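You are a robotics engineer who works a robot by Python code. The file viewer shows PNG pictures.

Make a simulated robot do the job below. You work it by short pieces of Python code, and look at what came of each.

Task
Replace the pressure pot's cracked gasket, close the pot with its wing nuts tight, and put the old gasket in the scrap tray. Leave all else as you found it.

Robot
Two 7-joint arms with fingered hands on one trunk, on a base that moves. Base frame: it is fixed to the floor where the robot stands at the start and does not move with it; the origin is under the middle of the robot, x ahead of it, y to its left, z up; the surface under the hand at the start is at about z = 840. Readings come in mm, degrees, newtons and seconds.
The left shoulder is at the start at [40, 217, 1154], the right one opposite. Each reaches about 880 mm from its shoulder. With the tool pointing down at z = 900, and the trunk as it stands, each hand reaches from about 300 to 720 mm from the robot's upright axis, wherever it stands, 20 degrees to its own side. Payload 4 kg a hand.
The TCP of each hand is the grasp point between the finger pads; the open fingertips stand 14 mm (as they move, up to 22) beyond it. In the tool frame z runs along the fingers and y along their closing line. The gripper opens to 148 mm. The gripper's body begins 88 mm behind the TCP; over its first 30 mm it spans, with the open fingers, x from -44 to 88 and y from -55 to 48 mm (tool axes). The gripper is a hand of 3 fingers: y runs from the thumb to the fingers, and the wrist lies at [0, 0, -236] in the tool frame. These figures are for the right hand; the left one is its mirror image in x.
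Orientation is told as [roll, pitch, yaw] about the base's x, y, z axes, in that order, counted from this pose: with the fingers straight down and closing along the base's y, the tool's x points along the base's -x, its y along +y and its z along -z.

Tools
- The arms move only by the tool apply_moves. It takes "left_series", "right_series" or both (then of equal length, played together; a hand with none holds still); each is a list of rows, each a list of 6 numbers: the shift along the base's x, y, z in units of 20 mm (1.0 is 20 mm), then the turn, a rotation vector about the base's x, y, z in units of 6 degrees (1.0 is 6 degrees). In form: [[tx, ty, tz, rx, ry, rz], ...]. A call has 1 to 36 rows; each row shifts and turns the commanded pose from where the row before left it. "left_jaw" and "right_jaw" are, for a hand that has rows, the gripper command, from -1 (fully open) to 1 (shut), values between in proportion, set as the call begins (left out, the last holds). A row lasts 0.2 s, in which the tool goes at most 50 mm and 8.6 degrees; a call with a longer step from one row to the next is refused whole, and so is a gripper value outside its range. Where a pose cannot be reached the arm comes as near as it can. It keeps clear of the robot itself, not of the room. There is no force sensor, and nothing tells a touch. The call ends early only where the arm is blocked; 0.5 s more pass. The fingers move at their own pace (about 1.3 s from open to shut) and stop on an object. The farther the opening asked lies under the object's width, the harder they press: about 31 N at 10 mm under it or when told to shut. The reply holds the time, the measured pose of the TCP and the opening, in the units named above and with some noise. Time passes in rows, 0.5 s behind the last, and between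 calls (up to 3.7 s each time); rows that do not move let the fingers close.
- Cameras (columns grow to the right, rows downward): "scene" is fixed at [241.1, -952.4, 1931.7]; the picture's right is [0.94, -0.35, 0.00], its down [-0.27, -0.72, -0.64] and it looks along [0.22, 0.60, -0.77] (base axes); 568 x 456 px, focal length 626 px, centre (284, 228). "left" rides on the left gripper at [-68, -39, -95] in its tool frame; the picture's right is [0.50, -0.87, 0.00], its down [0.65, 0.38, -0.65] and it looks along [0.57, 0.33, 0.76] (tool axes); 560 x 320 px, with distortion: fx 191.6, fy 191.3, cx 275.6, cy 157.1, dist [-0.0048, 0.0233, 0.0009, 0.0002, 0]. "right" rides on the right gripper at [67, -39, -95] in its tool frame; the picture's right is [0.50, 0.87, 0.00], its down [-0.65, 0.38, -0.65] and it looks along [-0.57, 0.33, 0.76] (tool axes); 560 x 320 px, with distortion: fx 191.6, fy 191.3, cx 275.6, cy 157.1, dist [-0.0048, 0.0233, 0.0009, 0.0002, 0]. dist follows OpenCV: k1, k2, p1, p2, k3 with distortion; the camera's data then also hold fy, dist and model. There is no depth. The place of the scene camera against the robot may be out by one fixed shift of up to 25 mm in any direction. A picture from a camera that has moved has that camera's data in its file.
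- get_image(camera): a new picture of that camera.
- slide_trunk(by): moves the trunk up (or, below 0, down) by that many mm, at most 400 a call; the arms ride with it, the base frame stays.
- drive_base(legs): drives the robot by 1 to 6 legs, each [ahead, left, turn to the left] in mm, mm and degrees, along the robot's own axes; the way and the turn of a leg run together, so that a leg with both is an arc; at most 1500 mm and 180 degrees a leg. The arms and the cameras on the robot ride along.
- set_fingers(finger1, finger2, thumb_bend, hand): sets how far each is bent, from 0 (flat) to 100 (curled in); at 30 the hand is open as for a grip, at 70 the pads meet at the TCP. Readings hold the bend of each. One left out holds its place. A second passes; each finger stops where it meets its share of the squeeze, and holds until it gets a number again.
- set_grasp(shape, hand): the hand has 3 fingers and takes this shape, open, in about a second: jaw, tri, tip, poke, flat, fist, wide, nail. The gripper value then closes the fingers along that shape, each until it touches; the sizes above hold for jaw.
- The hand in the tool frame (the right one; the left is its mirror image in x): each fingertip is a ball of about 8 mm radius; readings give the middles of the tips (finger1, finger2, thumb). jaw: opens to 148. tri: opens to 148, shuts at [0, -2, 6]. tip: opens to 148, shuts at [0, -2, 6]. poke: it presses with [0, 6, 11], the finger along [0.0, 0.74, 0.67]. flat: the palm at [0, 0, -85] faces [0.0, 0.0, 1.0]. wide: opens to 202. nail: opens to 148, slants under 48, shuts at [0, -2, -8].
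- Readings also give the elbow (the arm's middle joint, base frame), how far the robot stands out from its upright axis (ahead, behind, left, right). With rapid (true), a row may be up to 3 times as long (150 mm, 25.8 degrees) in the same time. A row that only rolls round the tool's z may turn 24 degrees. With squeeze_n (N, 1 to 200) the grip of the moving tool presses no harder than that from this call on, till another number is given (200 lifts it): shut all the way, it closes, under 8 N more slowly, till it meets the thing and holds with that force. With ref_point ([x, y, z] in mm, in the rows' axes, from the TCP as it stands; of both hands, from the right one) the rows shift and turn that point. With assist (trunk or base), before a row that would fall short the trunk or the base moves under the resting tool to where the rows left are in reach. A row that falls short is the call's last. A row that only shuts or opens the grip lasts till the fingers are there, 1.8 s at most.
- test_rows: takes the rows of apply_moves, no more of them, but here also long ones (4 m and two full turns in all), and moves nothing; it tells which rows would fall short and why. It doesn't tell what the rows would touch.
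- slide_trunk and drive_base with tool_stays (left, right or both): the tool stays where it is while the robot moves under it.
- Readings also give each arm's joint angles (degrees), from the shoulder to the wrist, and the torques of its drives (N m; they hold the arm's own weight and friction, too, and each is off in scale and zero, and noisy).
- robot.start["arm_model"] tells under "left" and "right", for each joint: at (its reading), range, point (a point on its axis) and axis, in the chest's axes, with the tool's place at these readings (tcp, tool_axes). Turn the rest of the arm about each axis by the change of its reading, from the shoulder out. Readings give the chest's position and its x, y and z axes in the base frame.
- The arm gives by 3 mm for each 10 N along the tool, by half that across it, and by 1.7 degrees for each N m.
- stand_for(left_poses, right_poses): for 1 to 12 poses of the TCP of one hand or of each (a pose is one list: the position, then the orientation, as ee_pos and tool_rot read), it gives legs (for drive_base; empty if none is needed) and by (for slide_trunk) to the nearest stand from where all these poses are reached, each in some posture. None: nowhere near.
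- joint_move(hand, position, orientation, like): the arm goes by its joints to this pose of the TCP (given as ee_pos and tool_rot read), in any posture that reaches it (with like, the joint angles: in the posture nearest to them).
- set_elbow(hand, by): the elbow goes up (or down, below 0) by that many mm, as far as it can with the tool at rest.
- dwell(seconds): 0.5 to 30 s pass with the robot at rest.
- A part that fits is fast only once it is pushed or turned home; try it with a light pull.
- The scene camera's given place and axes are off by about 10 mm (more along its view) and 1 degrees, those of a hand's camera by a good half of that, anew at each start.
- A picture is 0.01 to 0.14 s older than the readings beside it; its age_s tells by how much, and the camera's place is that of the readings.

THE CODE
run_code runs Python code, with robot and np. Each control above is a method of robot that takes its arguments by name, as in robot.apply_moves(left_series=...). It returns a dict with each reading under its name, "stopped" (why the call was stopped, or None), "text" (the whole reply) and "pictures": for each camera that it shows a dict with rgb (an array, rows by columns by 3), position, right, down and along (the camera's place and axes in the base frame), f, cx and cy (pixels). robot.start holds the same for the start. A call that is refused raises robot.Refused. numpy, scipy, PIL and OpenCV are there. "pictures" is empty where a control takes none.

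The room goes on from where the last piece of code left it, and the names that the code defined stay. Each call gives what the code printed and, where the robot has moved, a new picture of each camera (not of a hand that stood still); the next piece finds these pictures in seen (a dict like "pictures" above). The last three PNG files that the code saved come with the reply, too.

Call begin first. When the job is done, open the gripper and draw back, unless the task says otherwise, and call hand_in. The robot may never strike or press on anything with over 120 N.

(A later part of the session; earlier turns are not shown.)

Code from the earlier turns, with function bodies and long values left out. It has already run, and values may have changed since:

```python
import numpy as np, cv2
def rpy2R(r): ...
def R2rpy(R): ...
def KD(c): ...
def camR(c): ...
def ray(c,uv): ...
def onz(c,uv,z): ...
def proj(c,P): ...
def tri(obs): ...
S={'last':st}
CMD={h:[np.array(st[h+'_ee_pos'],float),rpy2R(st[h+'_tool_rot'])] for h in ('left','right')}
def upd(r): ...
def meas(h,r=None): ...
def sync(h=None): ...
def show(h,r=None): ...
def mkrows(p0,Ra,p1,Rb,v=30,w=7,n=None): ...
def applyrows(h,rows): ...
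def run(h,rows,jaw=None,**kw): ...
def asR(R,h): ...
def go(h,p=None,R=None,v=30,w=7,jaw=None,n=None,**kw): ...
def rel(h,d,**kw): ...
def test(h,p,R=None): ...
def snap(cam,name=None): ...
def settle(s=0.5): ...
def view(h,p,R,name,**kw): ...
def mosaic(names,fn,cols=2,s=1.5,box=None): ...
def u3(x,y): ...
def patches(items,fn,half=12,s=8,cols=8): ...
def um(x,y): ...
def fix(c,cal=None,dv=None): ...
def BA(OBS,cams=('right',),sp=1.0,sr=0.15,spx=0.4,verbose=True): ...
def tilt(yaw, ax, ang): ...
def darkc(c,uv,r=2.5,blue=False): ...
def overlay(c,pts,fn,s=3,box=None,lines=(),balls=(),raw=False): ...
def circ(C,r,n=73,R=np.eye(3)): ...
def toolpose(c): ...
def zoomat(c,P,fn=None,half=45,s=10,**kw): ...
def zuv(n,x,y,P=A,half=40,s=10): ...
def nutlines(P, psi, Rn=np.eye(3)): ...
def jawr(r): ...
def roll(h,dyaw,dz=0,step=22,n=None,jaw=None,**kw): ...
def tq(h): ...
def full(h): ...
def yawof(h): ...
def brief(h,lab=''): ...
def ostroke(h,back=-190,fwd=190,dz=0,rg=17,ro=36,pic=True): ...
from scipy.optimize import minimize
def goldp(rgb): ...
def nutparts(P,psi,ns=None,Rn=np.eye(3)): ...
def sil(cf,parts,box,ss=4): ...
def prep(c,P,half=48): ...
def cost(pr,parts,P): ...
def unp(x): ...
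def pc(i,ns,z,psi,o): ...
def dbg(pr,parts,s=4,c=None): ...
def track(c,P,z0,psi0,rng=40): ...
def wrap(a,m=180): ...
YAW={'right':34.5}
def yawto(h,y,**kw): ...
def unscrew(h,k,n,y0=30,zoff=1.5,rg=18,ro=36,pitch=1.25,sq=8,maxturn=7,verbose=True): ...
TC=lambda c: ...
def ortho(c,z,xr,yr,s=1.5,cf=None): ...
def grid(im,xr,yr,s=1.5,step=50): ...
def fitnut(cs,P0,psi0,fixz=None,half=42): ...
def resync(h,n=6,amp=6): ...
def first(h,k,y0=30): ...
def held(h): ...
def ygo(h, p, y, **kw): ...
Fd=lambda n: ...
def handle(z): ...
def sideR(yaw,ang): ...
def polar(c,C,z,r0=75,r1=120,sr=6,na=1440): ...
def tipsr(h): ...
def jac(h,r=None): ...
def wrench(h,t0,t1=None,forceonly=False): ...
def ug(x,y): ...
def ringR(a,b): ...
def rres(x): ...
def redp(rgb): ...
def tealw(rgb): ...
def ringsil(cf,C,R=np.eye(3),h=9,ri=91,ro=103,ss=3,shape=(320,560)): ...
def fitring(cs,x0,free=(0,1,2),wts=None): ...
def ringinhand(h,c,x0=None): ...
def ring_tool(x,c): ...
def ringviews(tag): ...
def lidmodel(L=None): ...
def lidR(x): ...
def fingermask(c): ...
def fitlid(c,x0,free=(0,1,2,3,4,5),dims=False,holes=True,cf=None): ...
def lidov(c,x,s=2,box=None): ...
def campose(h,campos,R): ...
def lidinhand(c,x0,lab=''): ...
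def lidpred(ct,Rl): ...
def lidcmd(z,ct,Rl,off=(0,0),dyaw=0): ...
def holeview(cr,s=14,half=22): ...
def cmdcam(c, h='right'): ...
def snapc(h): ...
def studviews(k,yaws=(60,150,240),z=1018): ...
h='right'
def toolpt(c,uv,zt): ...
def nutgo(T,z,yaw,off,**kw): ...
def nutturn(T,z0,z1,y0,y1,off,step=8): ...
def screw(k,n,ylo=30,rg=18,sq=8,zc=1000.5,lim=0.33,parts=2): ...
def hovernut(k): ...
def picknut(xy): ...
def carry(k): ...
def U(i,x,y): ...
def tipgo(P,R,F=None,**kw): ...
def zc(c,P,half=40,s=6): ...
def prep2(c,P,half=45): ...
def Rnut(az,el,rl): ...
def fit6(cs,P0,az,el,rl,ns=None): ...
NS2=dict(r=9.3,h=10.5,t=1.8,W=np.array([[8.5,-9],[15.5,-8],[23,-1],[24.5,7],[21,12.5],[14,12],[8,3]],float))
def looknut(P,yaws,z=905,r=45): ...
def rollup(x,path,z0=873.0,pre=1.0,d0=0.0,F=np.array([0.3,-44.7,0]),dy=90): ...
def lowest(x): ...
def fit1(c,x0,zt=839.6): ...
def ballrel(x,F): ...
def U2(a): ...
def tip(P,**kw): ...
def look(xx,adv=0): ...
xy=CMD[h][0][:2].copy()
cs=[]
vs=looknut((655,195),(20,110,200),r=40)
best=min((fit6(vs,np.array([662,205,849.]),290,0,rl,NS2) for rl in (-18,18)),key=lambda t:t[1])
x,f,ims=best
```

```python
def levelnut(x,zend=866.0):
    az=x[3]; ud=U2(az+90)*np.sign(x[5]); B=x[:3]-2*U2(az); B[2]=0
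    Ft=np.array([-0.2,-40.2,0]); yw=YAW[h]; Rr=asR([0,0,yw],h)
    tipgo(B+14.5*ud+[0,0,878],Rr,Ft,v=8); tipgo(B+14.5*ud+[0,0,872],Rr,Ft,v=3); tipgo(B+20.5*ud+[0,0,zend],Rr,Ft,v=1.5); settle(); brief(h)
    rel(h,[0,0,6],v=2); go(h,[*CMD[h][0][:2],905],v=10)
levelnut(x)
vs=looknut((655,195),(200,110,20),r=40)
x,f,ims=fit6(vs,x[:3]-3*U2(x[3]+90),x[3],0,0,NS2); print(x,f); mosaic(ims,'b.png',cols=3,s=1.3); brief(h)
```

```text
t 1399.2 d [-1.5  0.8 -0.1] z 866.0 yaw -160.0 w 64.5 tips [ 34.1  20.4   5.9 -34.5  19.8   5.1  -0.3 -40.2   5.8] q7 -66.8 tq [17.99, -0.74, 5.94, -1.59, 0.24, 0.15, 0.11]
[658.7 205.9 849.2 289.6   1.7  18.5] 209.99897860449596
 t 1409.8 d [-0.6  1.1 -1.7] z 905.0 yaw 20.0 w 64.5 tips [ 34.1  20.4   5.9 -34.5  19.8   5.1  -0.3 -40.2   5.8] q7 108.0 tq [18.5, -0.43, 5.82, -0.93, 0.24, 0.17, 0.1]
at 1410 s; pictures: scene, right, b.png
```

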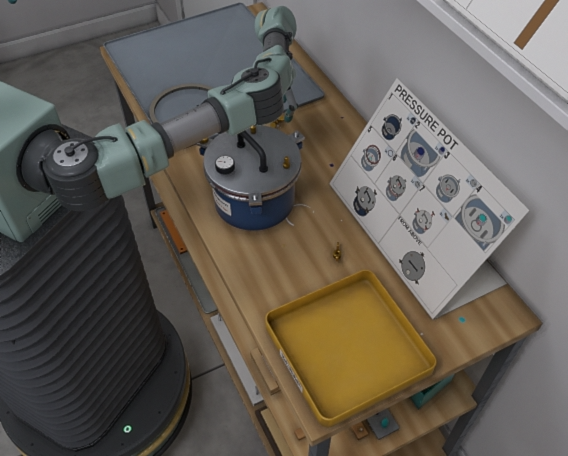

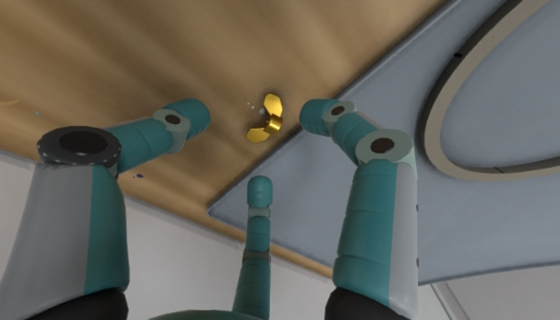

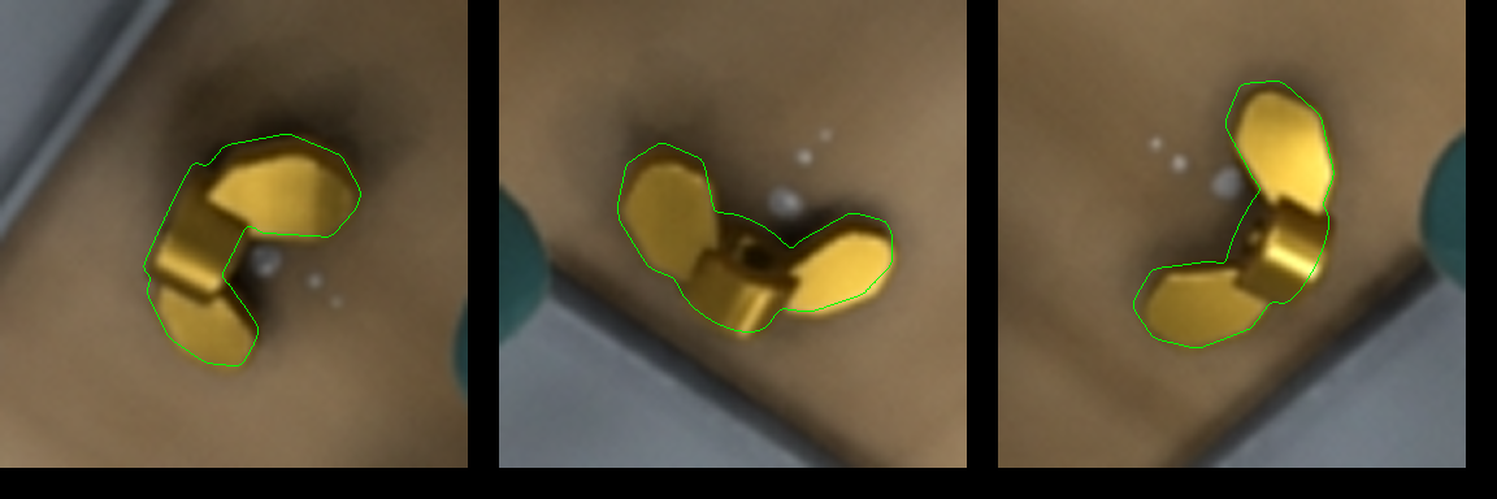

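```python
c=cs[0]; cf=cmdcam(c); p,R=c['cmd']
rad=np.array([np.cos(np.radians(30)),np.sin(np.radians(30)),0]); nrm=np.array([np.sin(np.radians(30)),-np.cos(np.radians(30)),0])
for nm,uv,offp in (('knuckle',(371,146),10),('k edge',(390,150),10),('distal',(326,114),8.5)):
    o,d=ray(cf,uv); ot=(o-p)@R; dt=d@R; q=ot+dt*(offp-ot@nrm)/(dt@nrm); print(nm,'r %.1f z %.1f'%(q@rad,q[2]))
# press near the wing's top end so that both wing tips go down
az=x[3]; ud=U2(az+90)*np.sign(x[5]); B=x[:3].copy(); B[2]=0
Ft=np.array([-0.2,-40.2,0]); yw=200; Rr=asR([0,0,yw],h); Q=B+15*ud+5*U2(az); p=Q-Rr@Ft; ygo(h,[p[0],p[1],905],yw,w=8.4)
tipgo(Q+[0,0,878],Rr,Ft,v=8); tipgo(Q+[0,0,871],Rr,Ft,v=3); tipgo(Q+4*ud+5.5*U2(az)+[0,0,861.5],Rr,Ft,v=1.5); settle(); brief(h); cP=snapc(h)
rel(h,[0,0,6],v=2); go(h,[*CMD[h][0][:2],905],v=10)
vs=looknut((655,195),(200,110,20),r=40)
best=min((fit6(vs,x[:3]+3*U2(az)+3*ud-[0,0,1],az,el,rl,NS2) for el,rl in ((-27,0),(0,-18))),key=lambda t:t[1]); x,f,ims=best; print(x,f); mosaic(ims,'b.png',cols=3,s=1.3)
Rtest=tilt(45,U2(135+90),70); print(Rtest@[0,0,-236]); print(test(h,np.array([660,150,900.]),Rtest))
```

```text
knuckle r 58.0 z -45.0
k edge r 62.2 z -49.8
distal r 48.4 z -10.7
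 t 1420.2 d [-1.7  1.4  1.3] z 861.5 yaw -160.0 w 63.6 tips [ 34.1  20.4   5.9 -34.5  19.8   5.1  -0.7 -39.3   6.3] q7 -77.9 tq [16.73, -1.33, 4.59, -2.07, 0.14, -0.06, 0.13]
[664.2 207.4 850.3 292.1   0.2 -19.4] 199.20935729386835
[-156.8  156.8   80.7]
every row is in reach
right fingertips at the last pose, as now bent (base frame): [[634.0, 127.0, 878.0], [682.0, 177.0, 878.0], [673.0, 137.0, 936.0]]
at 1431 s; pictures: scene, b.png
```

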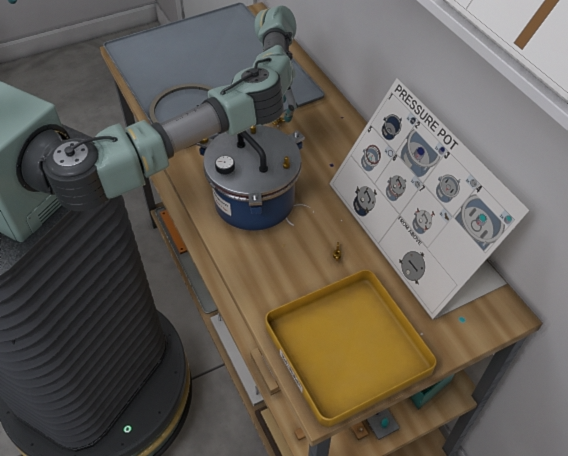

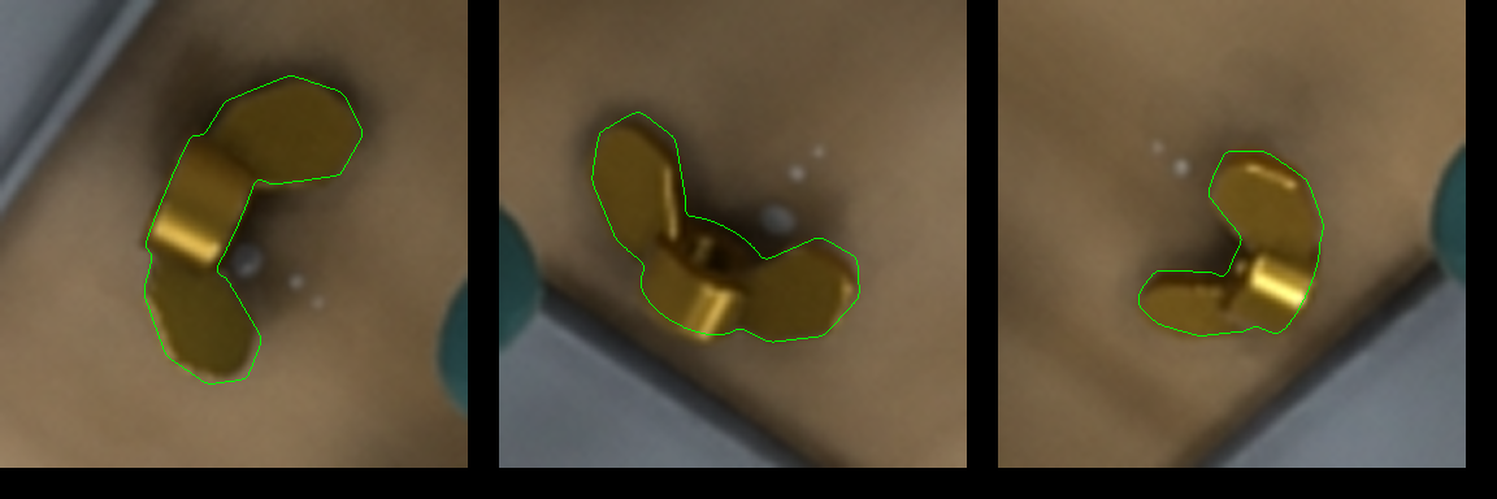

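```python
az=x[3]; yw=200; Rr=asR([0,0,yw],h); Pb=x[:3]-4.5*U2(az); Pb[2]=0
p=Pb-Rr@Ft; ygo(h,[p[0],p[1],900],yw,w=8.4); tipgo(Pb+[0,0,877],Rr,Ft,v=8); t0=tq(h); tipgo(Pb+[0,0,870.7],Rr,Ft,v=2.2); print(wrench(h,t0,forceonly=True))
Pb+=26*U2(az-8); tipgo(Pb+[0,0,870.7],Rr,Ft,v=5); print(wrench(h,t0,forceonly=True))
rel(h,[0,0,33],v=8)
vs=looknut((660,190),(200,110,20),r=40)
best=min((fit6(vs,x[:3]+10*U2(az)-[0,0,1],az,el,rl,NS2) for el,rl in ((-27,0),(0,-18),(0,18))),key=lambda t:t[1]); x,f,ims=best; print(x,f); mosaic(ims,'b.png',cols=3,s=1.3)
```

```text
[0.4 1.  2.9]
[ 0.2  0.8 -0.5]
[663.4 203.8 847.4 296.  -35.6  -0.3] 176.9023947081605
at 1449 s; pictures: scene, right, b.png
```

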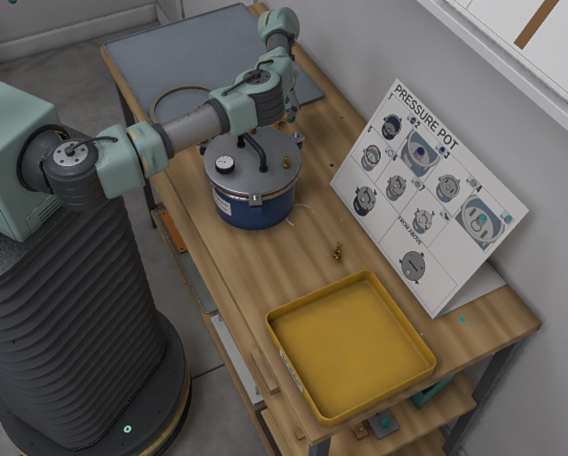

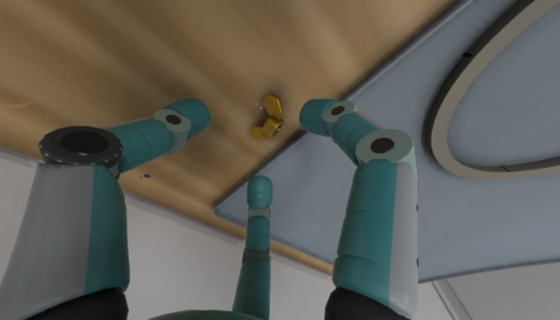

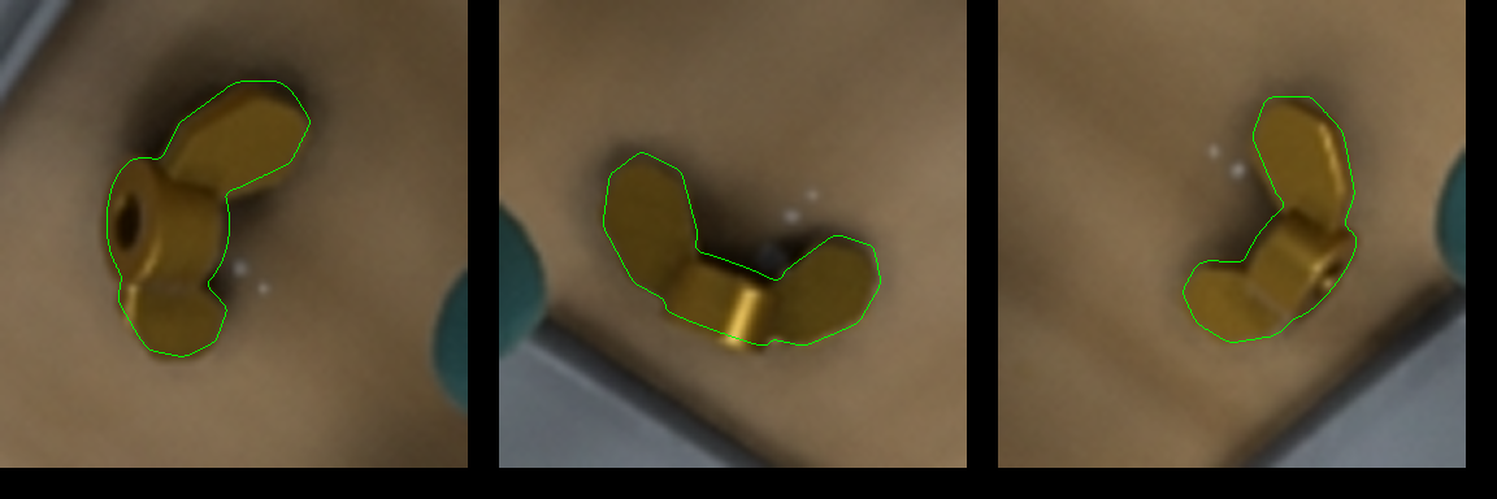

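```python
az=x[3]; Pc=x[:3]+2.2*U2(az); yw=az+90-360
FP=np.array([0,18.2,6.0])
def pinchR(az,beta): return tilt(az+90,U2(az+180+90),beta)     # beta>0: hand top leans toward the nut's base side
Rp=pinchR(az,-7); print(Rp@[0,0,-236],U2(az))
Pc[2]=885; tipgo(Pc,Rp,FP,v=10,jaw=jawr(44)); YAW[h]=yw
r=upd(robot.set_fingers(finger1=50.5,finger2=50.5,thumb_bend=0,hand='right')); settle(1.0); brief(h); t0=tq(h)
Pc[2]=856; tipgo(Pc,Rp,FP,v=6); Pc[2]=850.4; tipgo(Pc,Rp,FP,v=3); brief(h,str(wrench(h,t0,forceonly=True))); c0=snapc(h)
xx,f,im=fit1(c0,np.r_[x[:4],-31,0]); print(xx,f); Rn=Rnut(xx[3],-31,0); p,R=CMD[h]
for s in (1,-1): print('wing tip in tool',(xx[:3]+Rn@[s*23.5,0,2]-p)@R, (x[:3]+Rnut(az,-31,0)@[s*23.5,0,2]-p)@R)
mosaic([c0['rgb']],'a.png',cols=1,s=6,box=(230,85,360,210))
```

```text
[ 12.6 -25.9 234.2] [ 0.4 -0.9  0. ]
 t 1452.9 d [-0.6 -0.9 -1. ] z 888.7 yaw 26.0 w 102.7 tips [ 39.2  22.3   5.9 -37.7  23.2   5.   -0.2 -89.1  -1.6] q7 98.4 tq [18.1, -0.54, 5.86, -0.6, 0.3, 0.18, 0.12]
[-0.1 -0.1  0.6] t 1455.6 d [-0.4  0.2 -0.2] z 854.1 yaw 26.0 w 116.8 tips [  39.2   22.3    5.9  -37.7   23.2    5.    -0.4 -103.4   -7. ] q7 98.9 tq [17.72, -0.24, 5.77, -0.5, 0.29, 0.15, 0.14]
[663.9 203.9 847.7 296.2 -23.2  -2.8] 72.60193278449123
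wing tip in tool [-24.   18.2   9.8] [-23.5  18.2  10.1]
wing tip in tool [23.  18.   9.8] [23.5 18.2 10.1]
at 1456 s; pictures: scene, right, a.png
```

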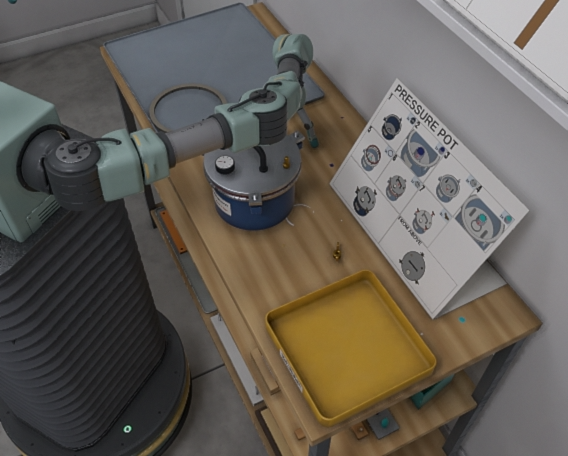

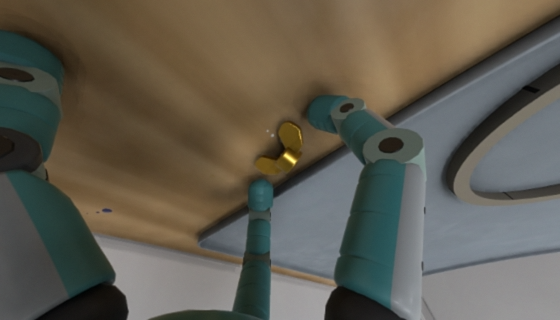

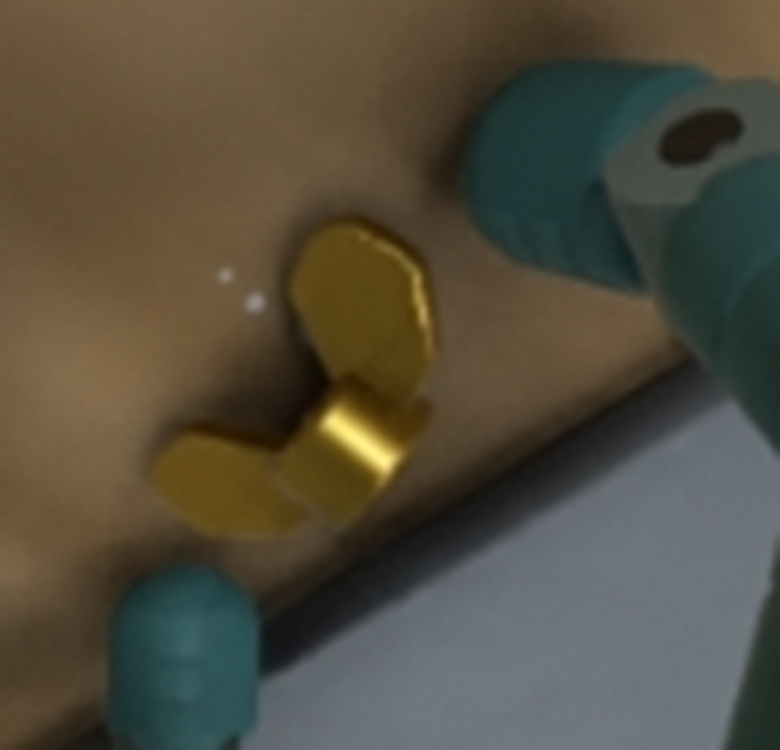

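```python
r=upd(robot.set_fingers(finger1=58,finger2=58,hand='right')); brief(h); settle(1); brief(h,str(wrench(h,t0,forceonly=True))); c0=snapc(h)
T_=np.array(S['last']['right_fingertips']); sep=T_[0,0]-T_[1,0]; print(sep)
c1=c0
if sep<63.5:
    Pc[2]=858; tipgo(Pc,Rp,FP,v=2.5); brief(h); c1=snapc(h)
mosaic([c0['rgb'],c1['rgb']],'a.png',cols=2,s=6,box=(230,85,360,210))
```

```text
t 1457.2 d [-0.7  0.2  0.3] z 854.1 yaw 26.0 w 113.6 tips [  29.8   17.3    7.4  -30.2   15.7    5.9   -0.2 -107.   -10.2] q7 98.9 tq [17.85, 0.72, 5.31, -0.71, 0.27, 0.2, 0.08]
[-0.4  0.7  1.2] t 1458.2 d [-0.6 -0.3  0.3] z 854.1 yaw 26.0 w 113.8 tips [  29.8   17.3    7.4  -29.2   17.3    6.2   -0.2 -107.   -10.2] q7 98.8 tq [17.38, 0.48, 5.25, -0.62, 0.16, 0.17, 0.09]
59.0
 t 1459.4 d [-0.9  0.4 -1.1] z 861.7 yaw 26.0 w 113.3 tips [  29.8   17.3    7.4  -29.2   17.3    6.2   -0.2 -107.   -10.2] q7 98.9 tq [18.83, 0.45, 5.72, -0.49, 0.34, 0.25, 0.08]
at 1459 s; pictures: scene, right, a.png
```

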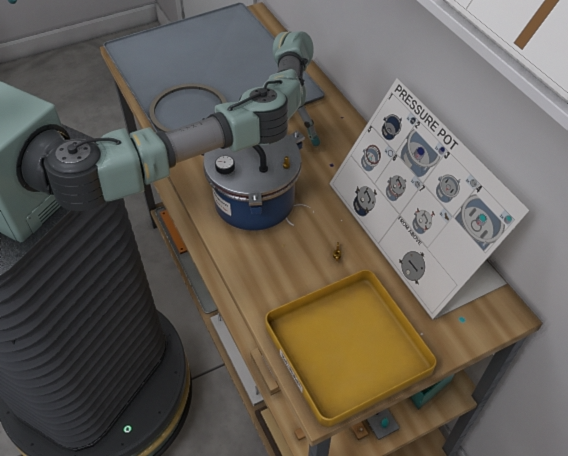

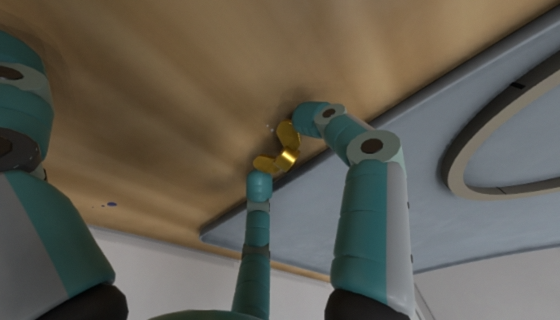

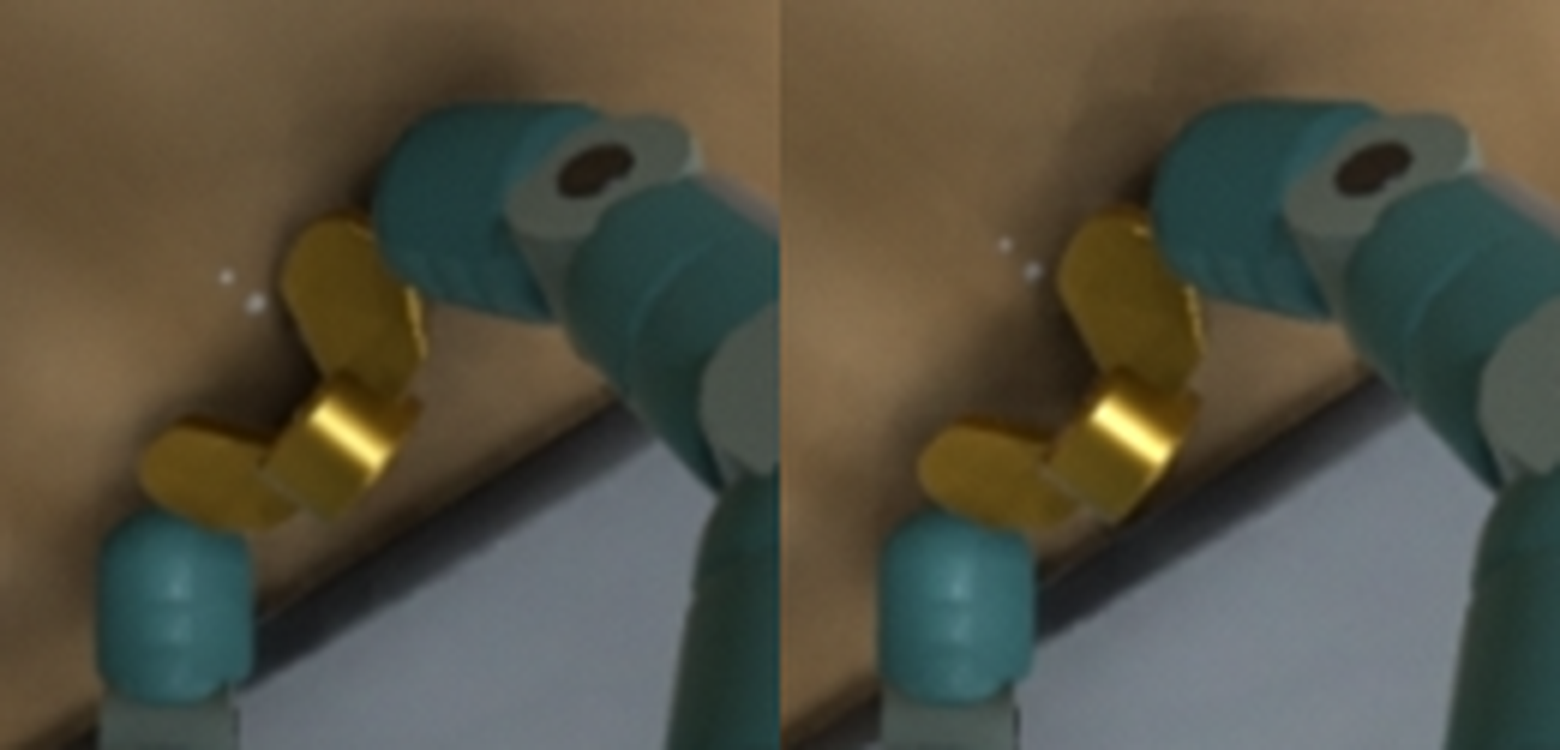

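```python
FP=np.array([0,17,7.0]); cs=[]
Pc=np.array([662,150,860.]); tipgo(Pc,pinchR(315,10),FP,v=12,w=5); brief(h); cs.append(snapc(h))
for b in (35,55,72):
    r=tipgo(Pc+[0,0,2],pinchR(315,b),FP,v=12,w=5); brief(h); print('  elbow',r['right_elbow'],r['right_joint angles']); cs.append(snapc(h))
    T_=np.array(r['right_fingertips'])
    if r['stopped'] or T_[0,0]-T_[1,0]<56 or r['right_elbow'][2]<1110: break
mosaic([c['rgb'] for c in cs],'a.png',cols=2,s=5,box=(230,85,360,210))
```

```text
t 1461.3 d [-0.3 -1.7  0.1] z 869.8 yaw 45.0 w 113.3 tips [  29.8   17.3    7.4  -29.2   17.3    6.2   -0.2 -107.   -10.2] q7 90.2 tq [17.98, -0.94, 5.93, -0.94, 0.0, 0.25, 0.15]
 t 1463.0 d [ 0.6 -0.6  0.1] z 877.5 yaw 45.0 w 113.3 tips [  29.8   17.3    7.4  -29.2   17.3    6.2   -0.2 -107.   -10.2] q7 100.9 tq [18.04, -1.03, 5.34, -2.18, -0.1, 0.18, 0.07]
  elbow [512.8, -16.5, 1187.3] [96.1, 23.9, -121.1, 72.7, -135.9, 107.3, 100.9]
 t 1464.7 d [-1.5 -0.4 -0.7] z 879.9 yaw 45.0 w 113.3 tips [  29.8   17.3    7.4  -29.2   17.3    6.2   -0.2 -107.   -10.2] q7 103.1 tq [18.54, -1.06, 3.61, -2.84, -0.24, 0.41, 0.07]
  elbow [481.0, 54.4, 1172.6] [94.7, 11.4, -134.0, 67.5, -143.0, 116.8, 103.1]
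 t 1466.6 d [-0.5 -0.5  0.3] z 880.3 yaw 45.0 w 113.3 tips [  29.8   17.3    7.4  -29.2   17.3    6.2   -0.2 -107.   -10.2] q7 100.4 tq [18.43, 0.17, 2.39, -3.43, -0.28, 0.23, 0.12]
  elbow [439.4, 100.6, 1138.3] [90.0, 0.7, -146.5, 57.9, -146.7, 124.6, 100.4]
at 1467 s; pictures: scene, right, a.png
```

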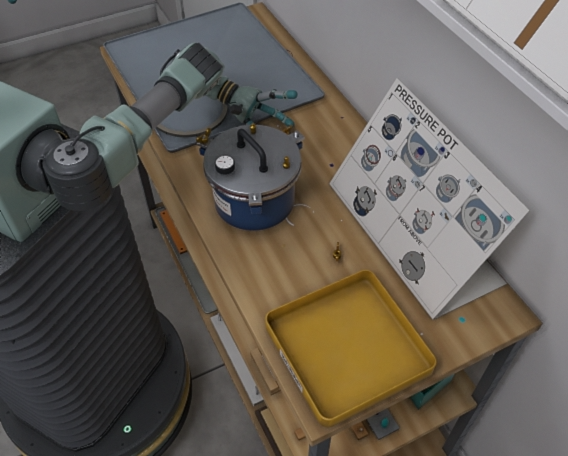

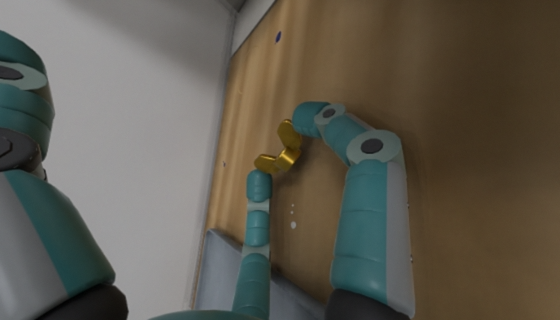

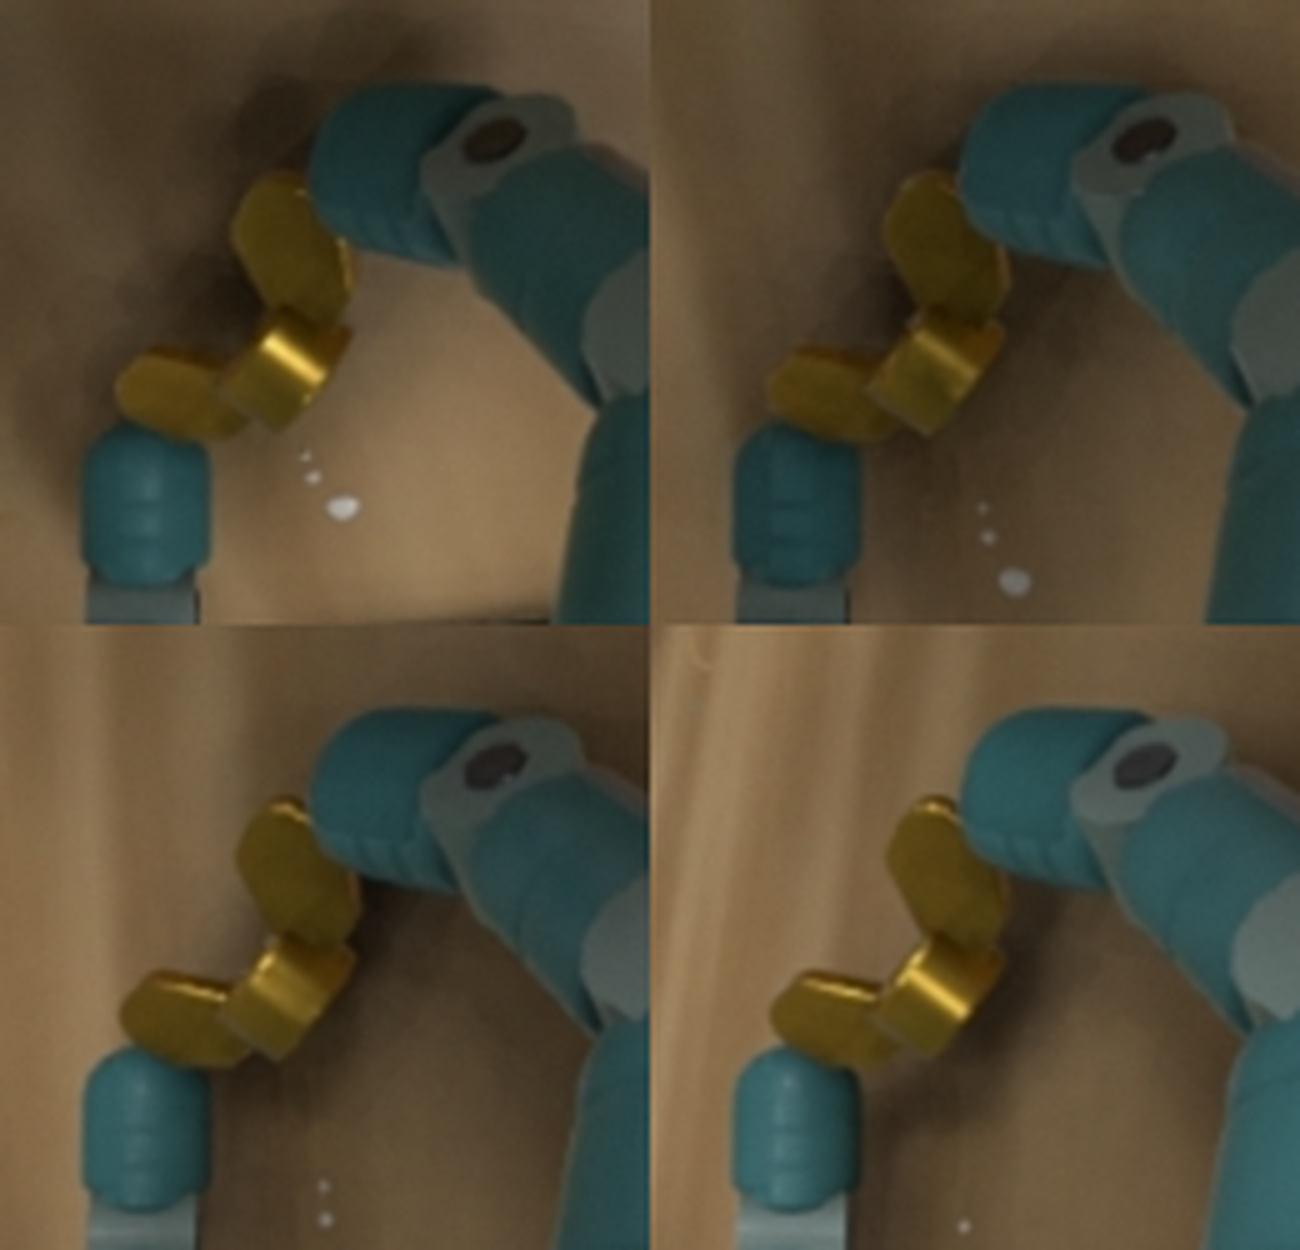

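```python
cs=[]; Rq=pinchR(315,72); t0=tq(h)
def fitheld(c,x0):
    pr=prep2(c,x0[:3],48); a=c['rgb'][pr[1][1]:pr[1][3],pr[1][0]:pr[1][2]].astype(float); wt=pr[3]
    p,R=c['cmd']; ctr=p+R@FP
    def f(x):
        Rn=Rnut(*x[3:6]); parts=nutparts(x[:3],0,NS2,Rn); return float((((sil(pr[0],parts,pr[1])-pr[2])**2)*wt).sum())+0.5*np.sum((x[:3]+Rn@[0,0,1.5]-ctr)**2)+0.05*(x[3]-315)**2+0.05*x[5]**2
    x=x0.copy()
    for it in range(2):
        s=minimize(f,x,method='Nelder-Mead',options=dict(xatol=.05,fatol=.05,maxfev=500,initial_simplex=x+np.vstack([np.zeros(6),np.diag([2,2,1.5,6,10,6])]))); x=s.x
    return x,s.fun,dbg(pr,nutparts(x[:3],0,NS2,Rnut(*x[3:6])))
xx=np.r_[Pc,315,55,0]
for s,z in ((0,858),(1.5,856),(5,855),(8,854)):
    r=tipgo(np.r_[Pc[:2],z]+s*U2(135),Rq,FP,v=2); brief(h,str(wrench(h,t0,forceonly=True))); c=snapc(h); xx[:3]=np.r_[Pc[:2],z]+s*U2(135); xx,f,im=fitheld(c,xx); print(xx,f); cs.append(im)
mosaic(cs,'a.png',cols=4,s=1)
```

```text
[ 0.8 -0.8 -0.5] t 1467.6 d [ 0.2 -1.5 -0. ] z 876.3 yaw 45.0 w 113.3 tips [  29.8   17.3    7.4  -29.2   17.3    6.2   -0.2 -107.   -10.2] q7 100.6 tq [18.54, -0.98, 2.35, -3.44, -0.3, 0.23, 0.14]
[663.  149.5 854.8 315.   54.   -4.4] 96.04523678741053
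[ 1.6 -0.4 -0.7] t 1468.3 d [ 0.6 -1.6  0.5] z 874.3 yaw 45.0 w 113.3 tips [  29.8   17.3    7.4  -29.2   17.3    6.2   -0.2 -107.   -10.2] q7 100.6 tq [18.32, -1.02, 2.28, -3.04, -0.19, 0.42, 0.14]
[661.2 150.5 853.3 315.7  55.2  -5.1] 92.71385562588875
[ 2.  -0.7 -0.9] t 1469.1 d [ 0.8 -1.6 -1. ] z 873.3 yaw 45.0 w 113.3 tips [  31.2   16.6    7.   -29.2   17.3    6.2   -0.2 -107.   -10.2] q7 100.4 tq [18.89, -1.2, 2.35, -2.94, -0.12, 0.39, 0.14]
[659.3 152.4 852.8 316.9  64.1  -5.7] 107.25646698049002
[ 1.4 -0.3 -0.4] t 1469.7 d [ 0.9 -1.2 -0.6] z 872.3 yaw 45.0 w 113.3 tips [  29.2   16.9    5.9  -29.2   17.3    6.2   -0.2 -107.   -10.2] q7 100.3 tq [18.14, -1.05, 2.29, -3.41, -0.12, 0.4, 0.14]
[657.7 154.1 852.1 318.3  69.4  -6.7] 98.57965620136719
at 1470 s; pictures: scene, right, a.png
```

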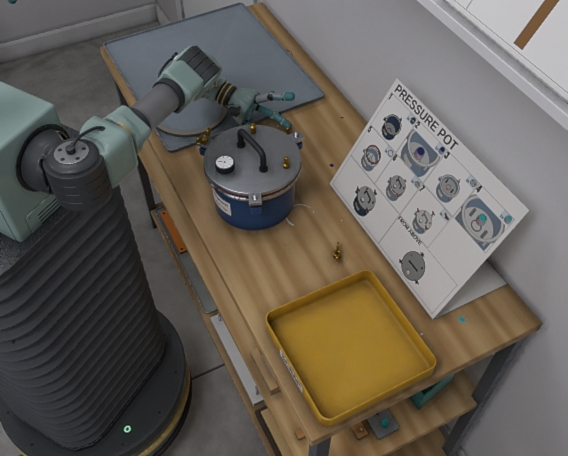

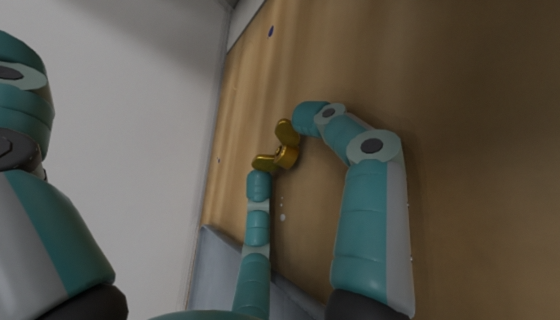

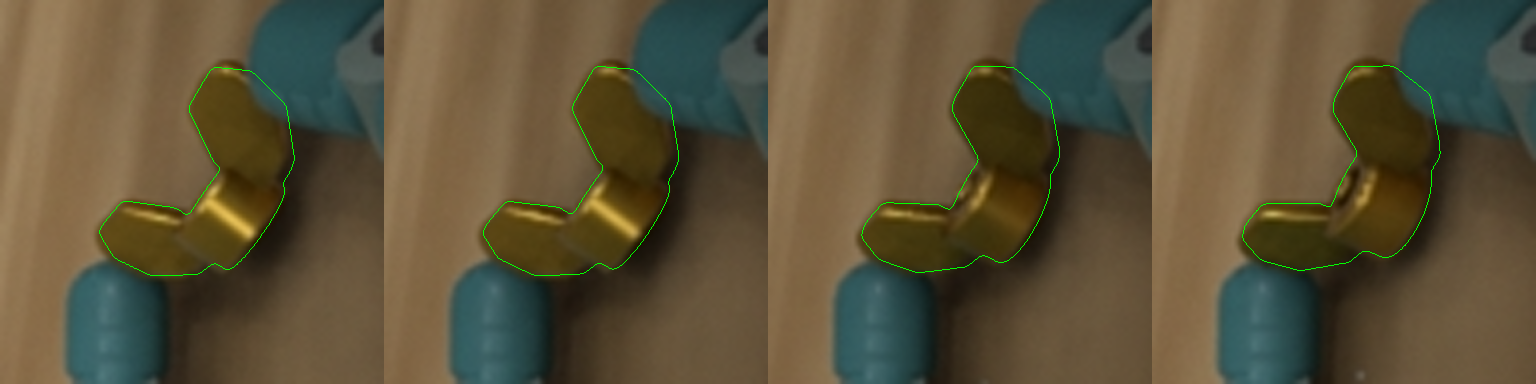

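```python
cs=[]
s,z=11,853.0
r=tipgo(np.r_[Pc[:2],z]+s*U2(135),Rq,FP,v=2); brief(h,str(wrench(h,t0,forceonly=True))); c=snapc(h); xx[:3]=np.r_[Pc[:2],z]+s*U2(135); xx,f,im=fitheld(c,xx); print(xx,f); cs.append(c)
r=upd(robot.set_fingers(finger1=53,finger2=53,hand='right')); brief(h); cs.append(snapc(h))
tipgo(np.r_[Pc[:2],862]+s*U2(135),Rq,FP,v=3); r=upd(robot.set_fingers(finger1=50,finger2=50,hand='right')); cs.append(snapc(h))
tipgo(np.r_[Pc[:2],905]+s*U2(135),Rq,FP,v=8); cs.append(snapc(h))
mosaic([c['rgb'] for c in cs],'a.png',cols=2,s=4,box=(230,85,390,210))
```

```text
[ 1.4 -2.7  1.1] t 1470.5 d [ 0.3 -2.3 -0.2] z 871.3 yaw 45.0 w 113.1 tips [  29.2   16.9    5.9  -28.3   16.2    6.    -0.2 -107.   -10.2] q7 100.3 tq [17.92, -2.25, 2.86, -3.15, -0.17, -0.04, 0.02]
[655.8 155.7 851.9 316.6  71.3  -4.8] 88.30396052553253
 t 1471.3 d [ 0.4 -2.6 -0.2] z 871.3 yaw 45.0 w 116.3 tips [  33.6   19.4    6.9  -29.7   17.     5.8   -0.2 -107.   -10.2] q7 100.4 tq [18.29, -2.11, 3.48, -2.6, -0.21, -0.35, 0.06]
at 1475 s; pictures: scene, right, a.png
```

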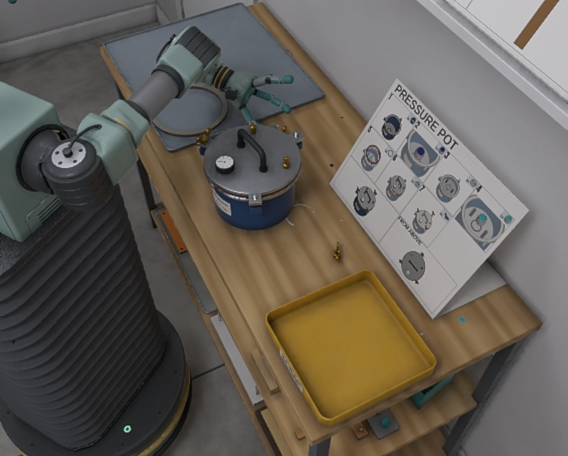

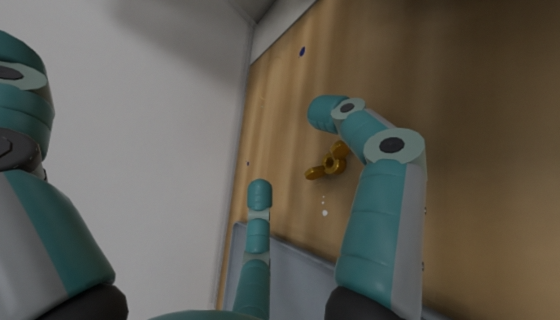

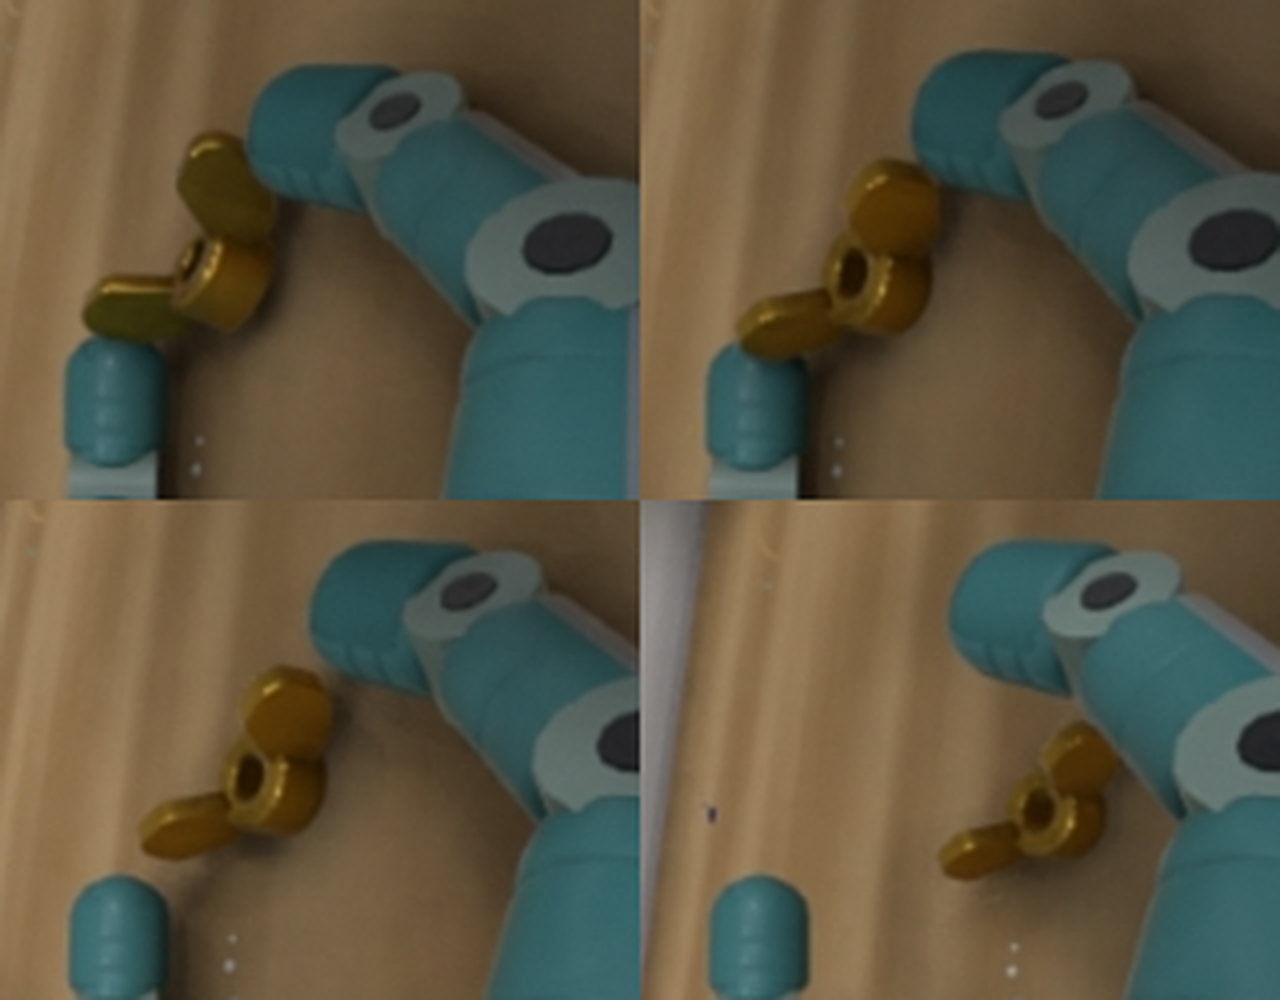

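```python
go(h,[655,157,935],pinchR(315,35),v=12,w=6); go(h,[655,157,925],[0,0,45],v=12,w=6); YAW[h]=45; brief(h)
r=upd(robot.set_grasp(shape='jaw',hand='right')); go(h,jaw=jawr(40),n=1,squeeze_n=20)
resync(h,4)
vs=looknut((655,157),(45,135,225),r=40)
x,f,ims=fit6(vs,np.array([655,157,850.5]),315,89,0,NS2); Rn=Rnut(*x[3:6]); psi=np.degrees(np.arctan2(Rn[1,0],Rn[0,0])); print(x,f,'psi',psi,'axis',np.round(Rn[:,2],3).tolist()); mosaic(ims,'b.png',cols=3,s=1.3)
r=upd(robot.set_grasp(shape='nail',hand='right')); go(h,jaw=1-2*38/148,n=1); go(h,n=2); brief(h)
```

```text
t 1479.6 d [ 0.1 -1.8 -0.2] z 925.0 yaw 45.0 w 120.6 tips [  39.1   21.8    6.1  -38.3   22.2    6.2   -0.2 -107.   -10.2] q7 85.0 tq [16.95, -1.8, 6.4, -1.07, 0.17, 0.14, 0.18]
resync right [ 0.  -0.8 -0.4] sd [0.8 0.7 0.8] [-0.09, -0.17, 0.21]
[652.7 155.9 849.  319.4  89.7  -5.3] 176.53899086168084 psi 44.12302349555802 axis [0.004, -0.004, 1.0]
 t 1499.4 d [ 0.2 -0.2  0.4] z 905.0 yaw -135.0 w 37.7 tips [ 22.9  13.1  -8.2 -22.8  13.8  -8.   -0.1 -27.3  -7.6] q7 -92.0 tq [17.54, -1.78, 6.07, -1.75, 0.25, 0.15, 0.12]
at 1499 s; pictures: scene, right, b.png
```

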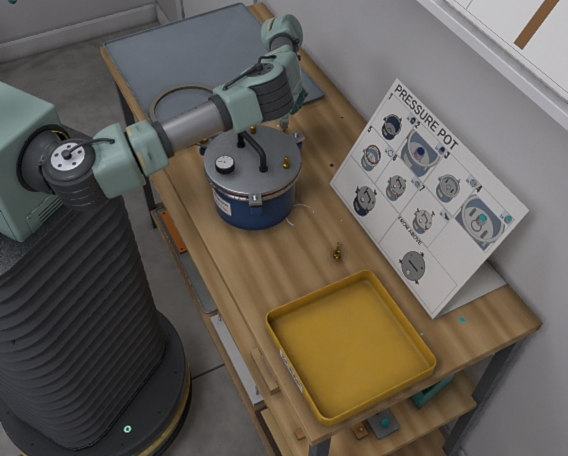

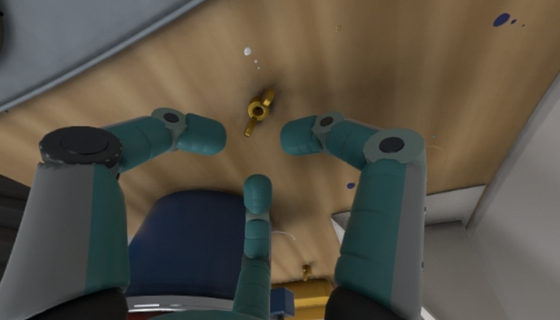

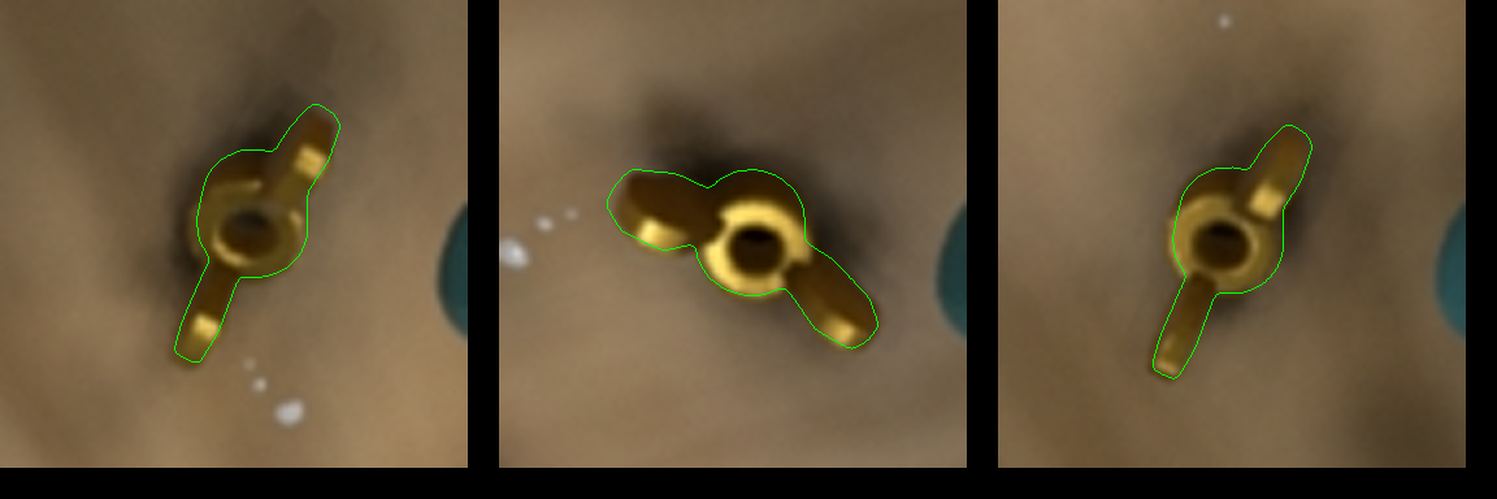

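```python
def nailpick(xy,yw,hold=0):
    ygo(h,[*xy,870],yw,v=12); go(h,[*xy,848],v=6); settle(); t0=tq(h)
    for z in (844,842.5,841.5,840.5,839.5,838.5):
        go(h,[*xy,z],n=1); settle(); F=wrench(h,t0,forceonly=True); print(z,F)
        if F[2]>2.2: break
    go(h,[*xy,z+0.5],n=1)
    cs=[snapc(h)]
    go(h,jaw=1,n=1,squeeze_n=5); go(h,n=2); brief(h,'grip'); cs.append(snapc(h))
    go(h,[*xy,z+9],v=4); brief(h,'up'); cs.append(snapc(h))
    if hold: settle(hold); brief(h,'held'); cs.append(snapc(h))
    return z,cs
zc0,cs=nailpick((652.7,155.9),224,hold=10)
mosaic([c['rgb'] for c in cs],'a.png',cols=2,s=5,box=(200,95,320,210))
```

```text
844 [-0.  -0.3  0.5]
842.5 [ 0.  -0.   0.3]
841.5 [ 0.  -0.2  0.5]
840.5 [ 0.  -0.1  0.4]
839.5 [ 0.  -0.2  0.7]
838.5 [ 0.  -0.1  0.8]
grip t 1510.5 d [-0.7 -0.6  1.8] z 839.0 yaw -136.0 w 15.2 tips [ 12.2   6.3  -8.8 -12.4   8.5  -8.3   0.1 -16.9  -7.5] q7 -88.0 tq [17.28, -1.02, 5.81, -1.6, 0.26, 0.16, 0.11]
up t 1511.6 d [0.8 0.  0.5] z 847.5 yaw -136.0 w 15.3 tips [ 12.2   6.3  -8.8 -12.4   8.5  -8.3   0.1 -16.9  -7.5] q7 -88.0 tq [18.18, -1.45, 5.98, -1.36, 0.25, 0.23, 0.1]
held t 1521.6 d [0.7 0.1 0.5] z 847.5 yaw -136.0 w 15.2 tips [ 11.9   8.3  -8.1 -13.    6.7  -7.8   0.1 -16.9  -7.5] q7 -88.0 tq [17.76, -0.87, 6.07, -1.48, 0.26, 0.17, 0.13]
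at 1522 s; pictures: scene, right, a.png
```

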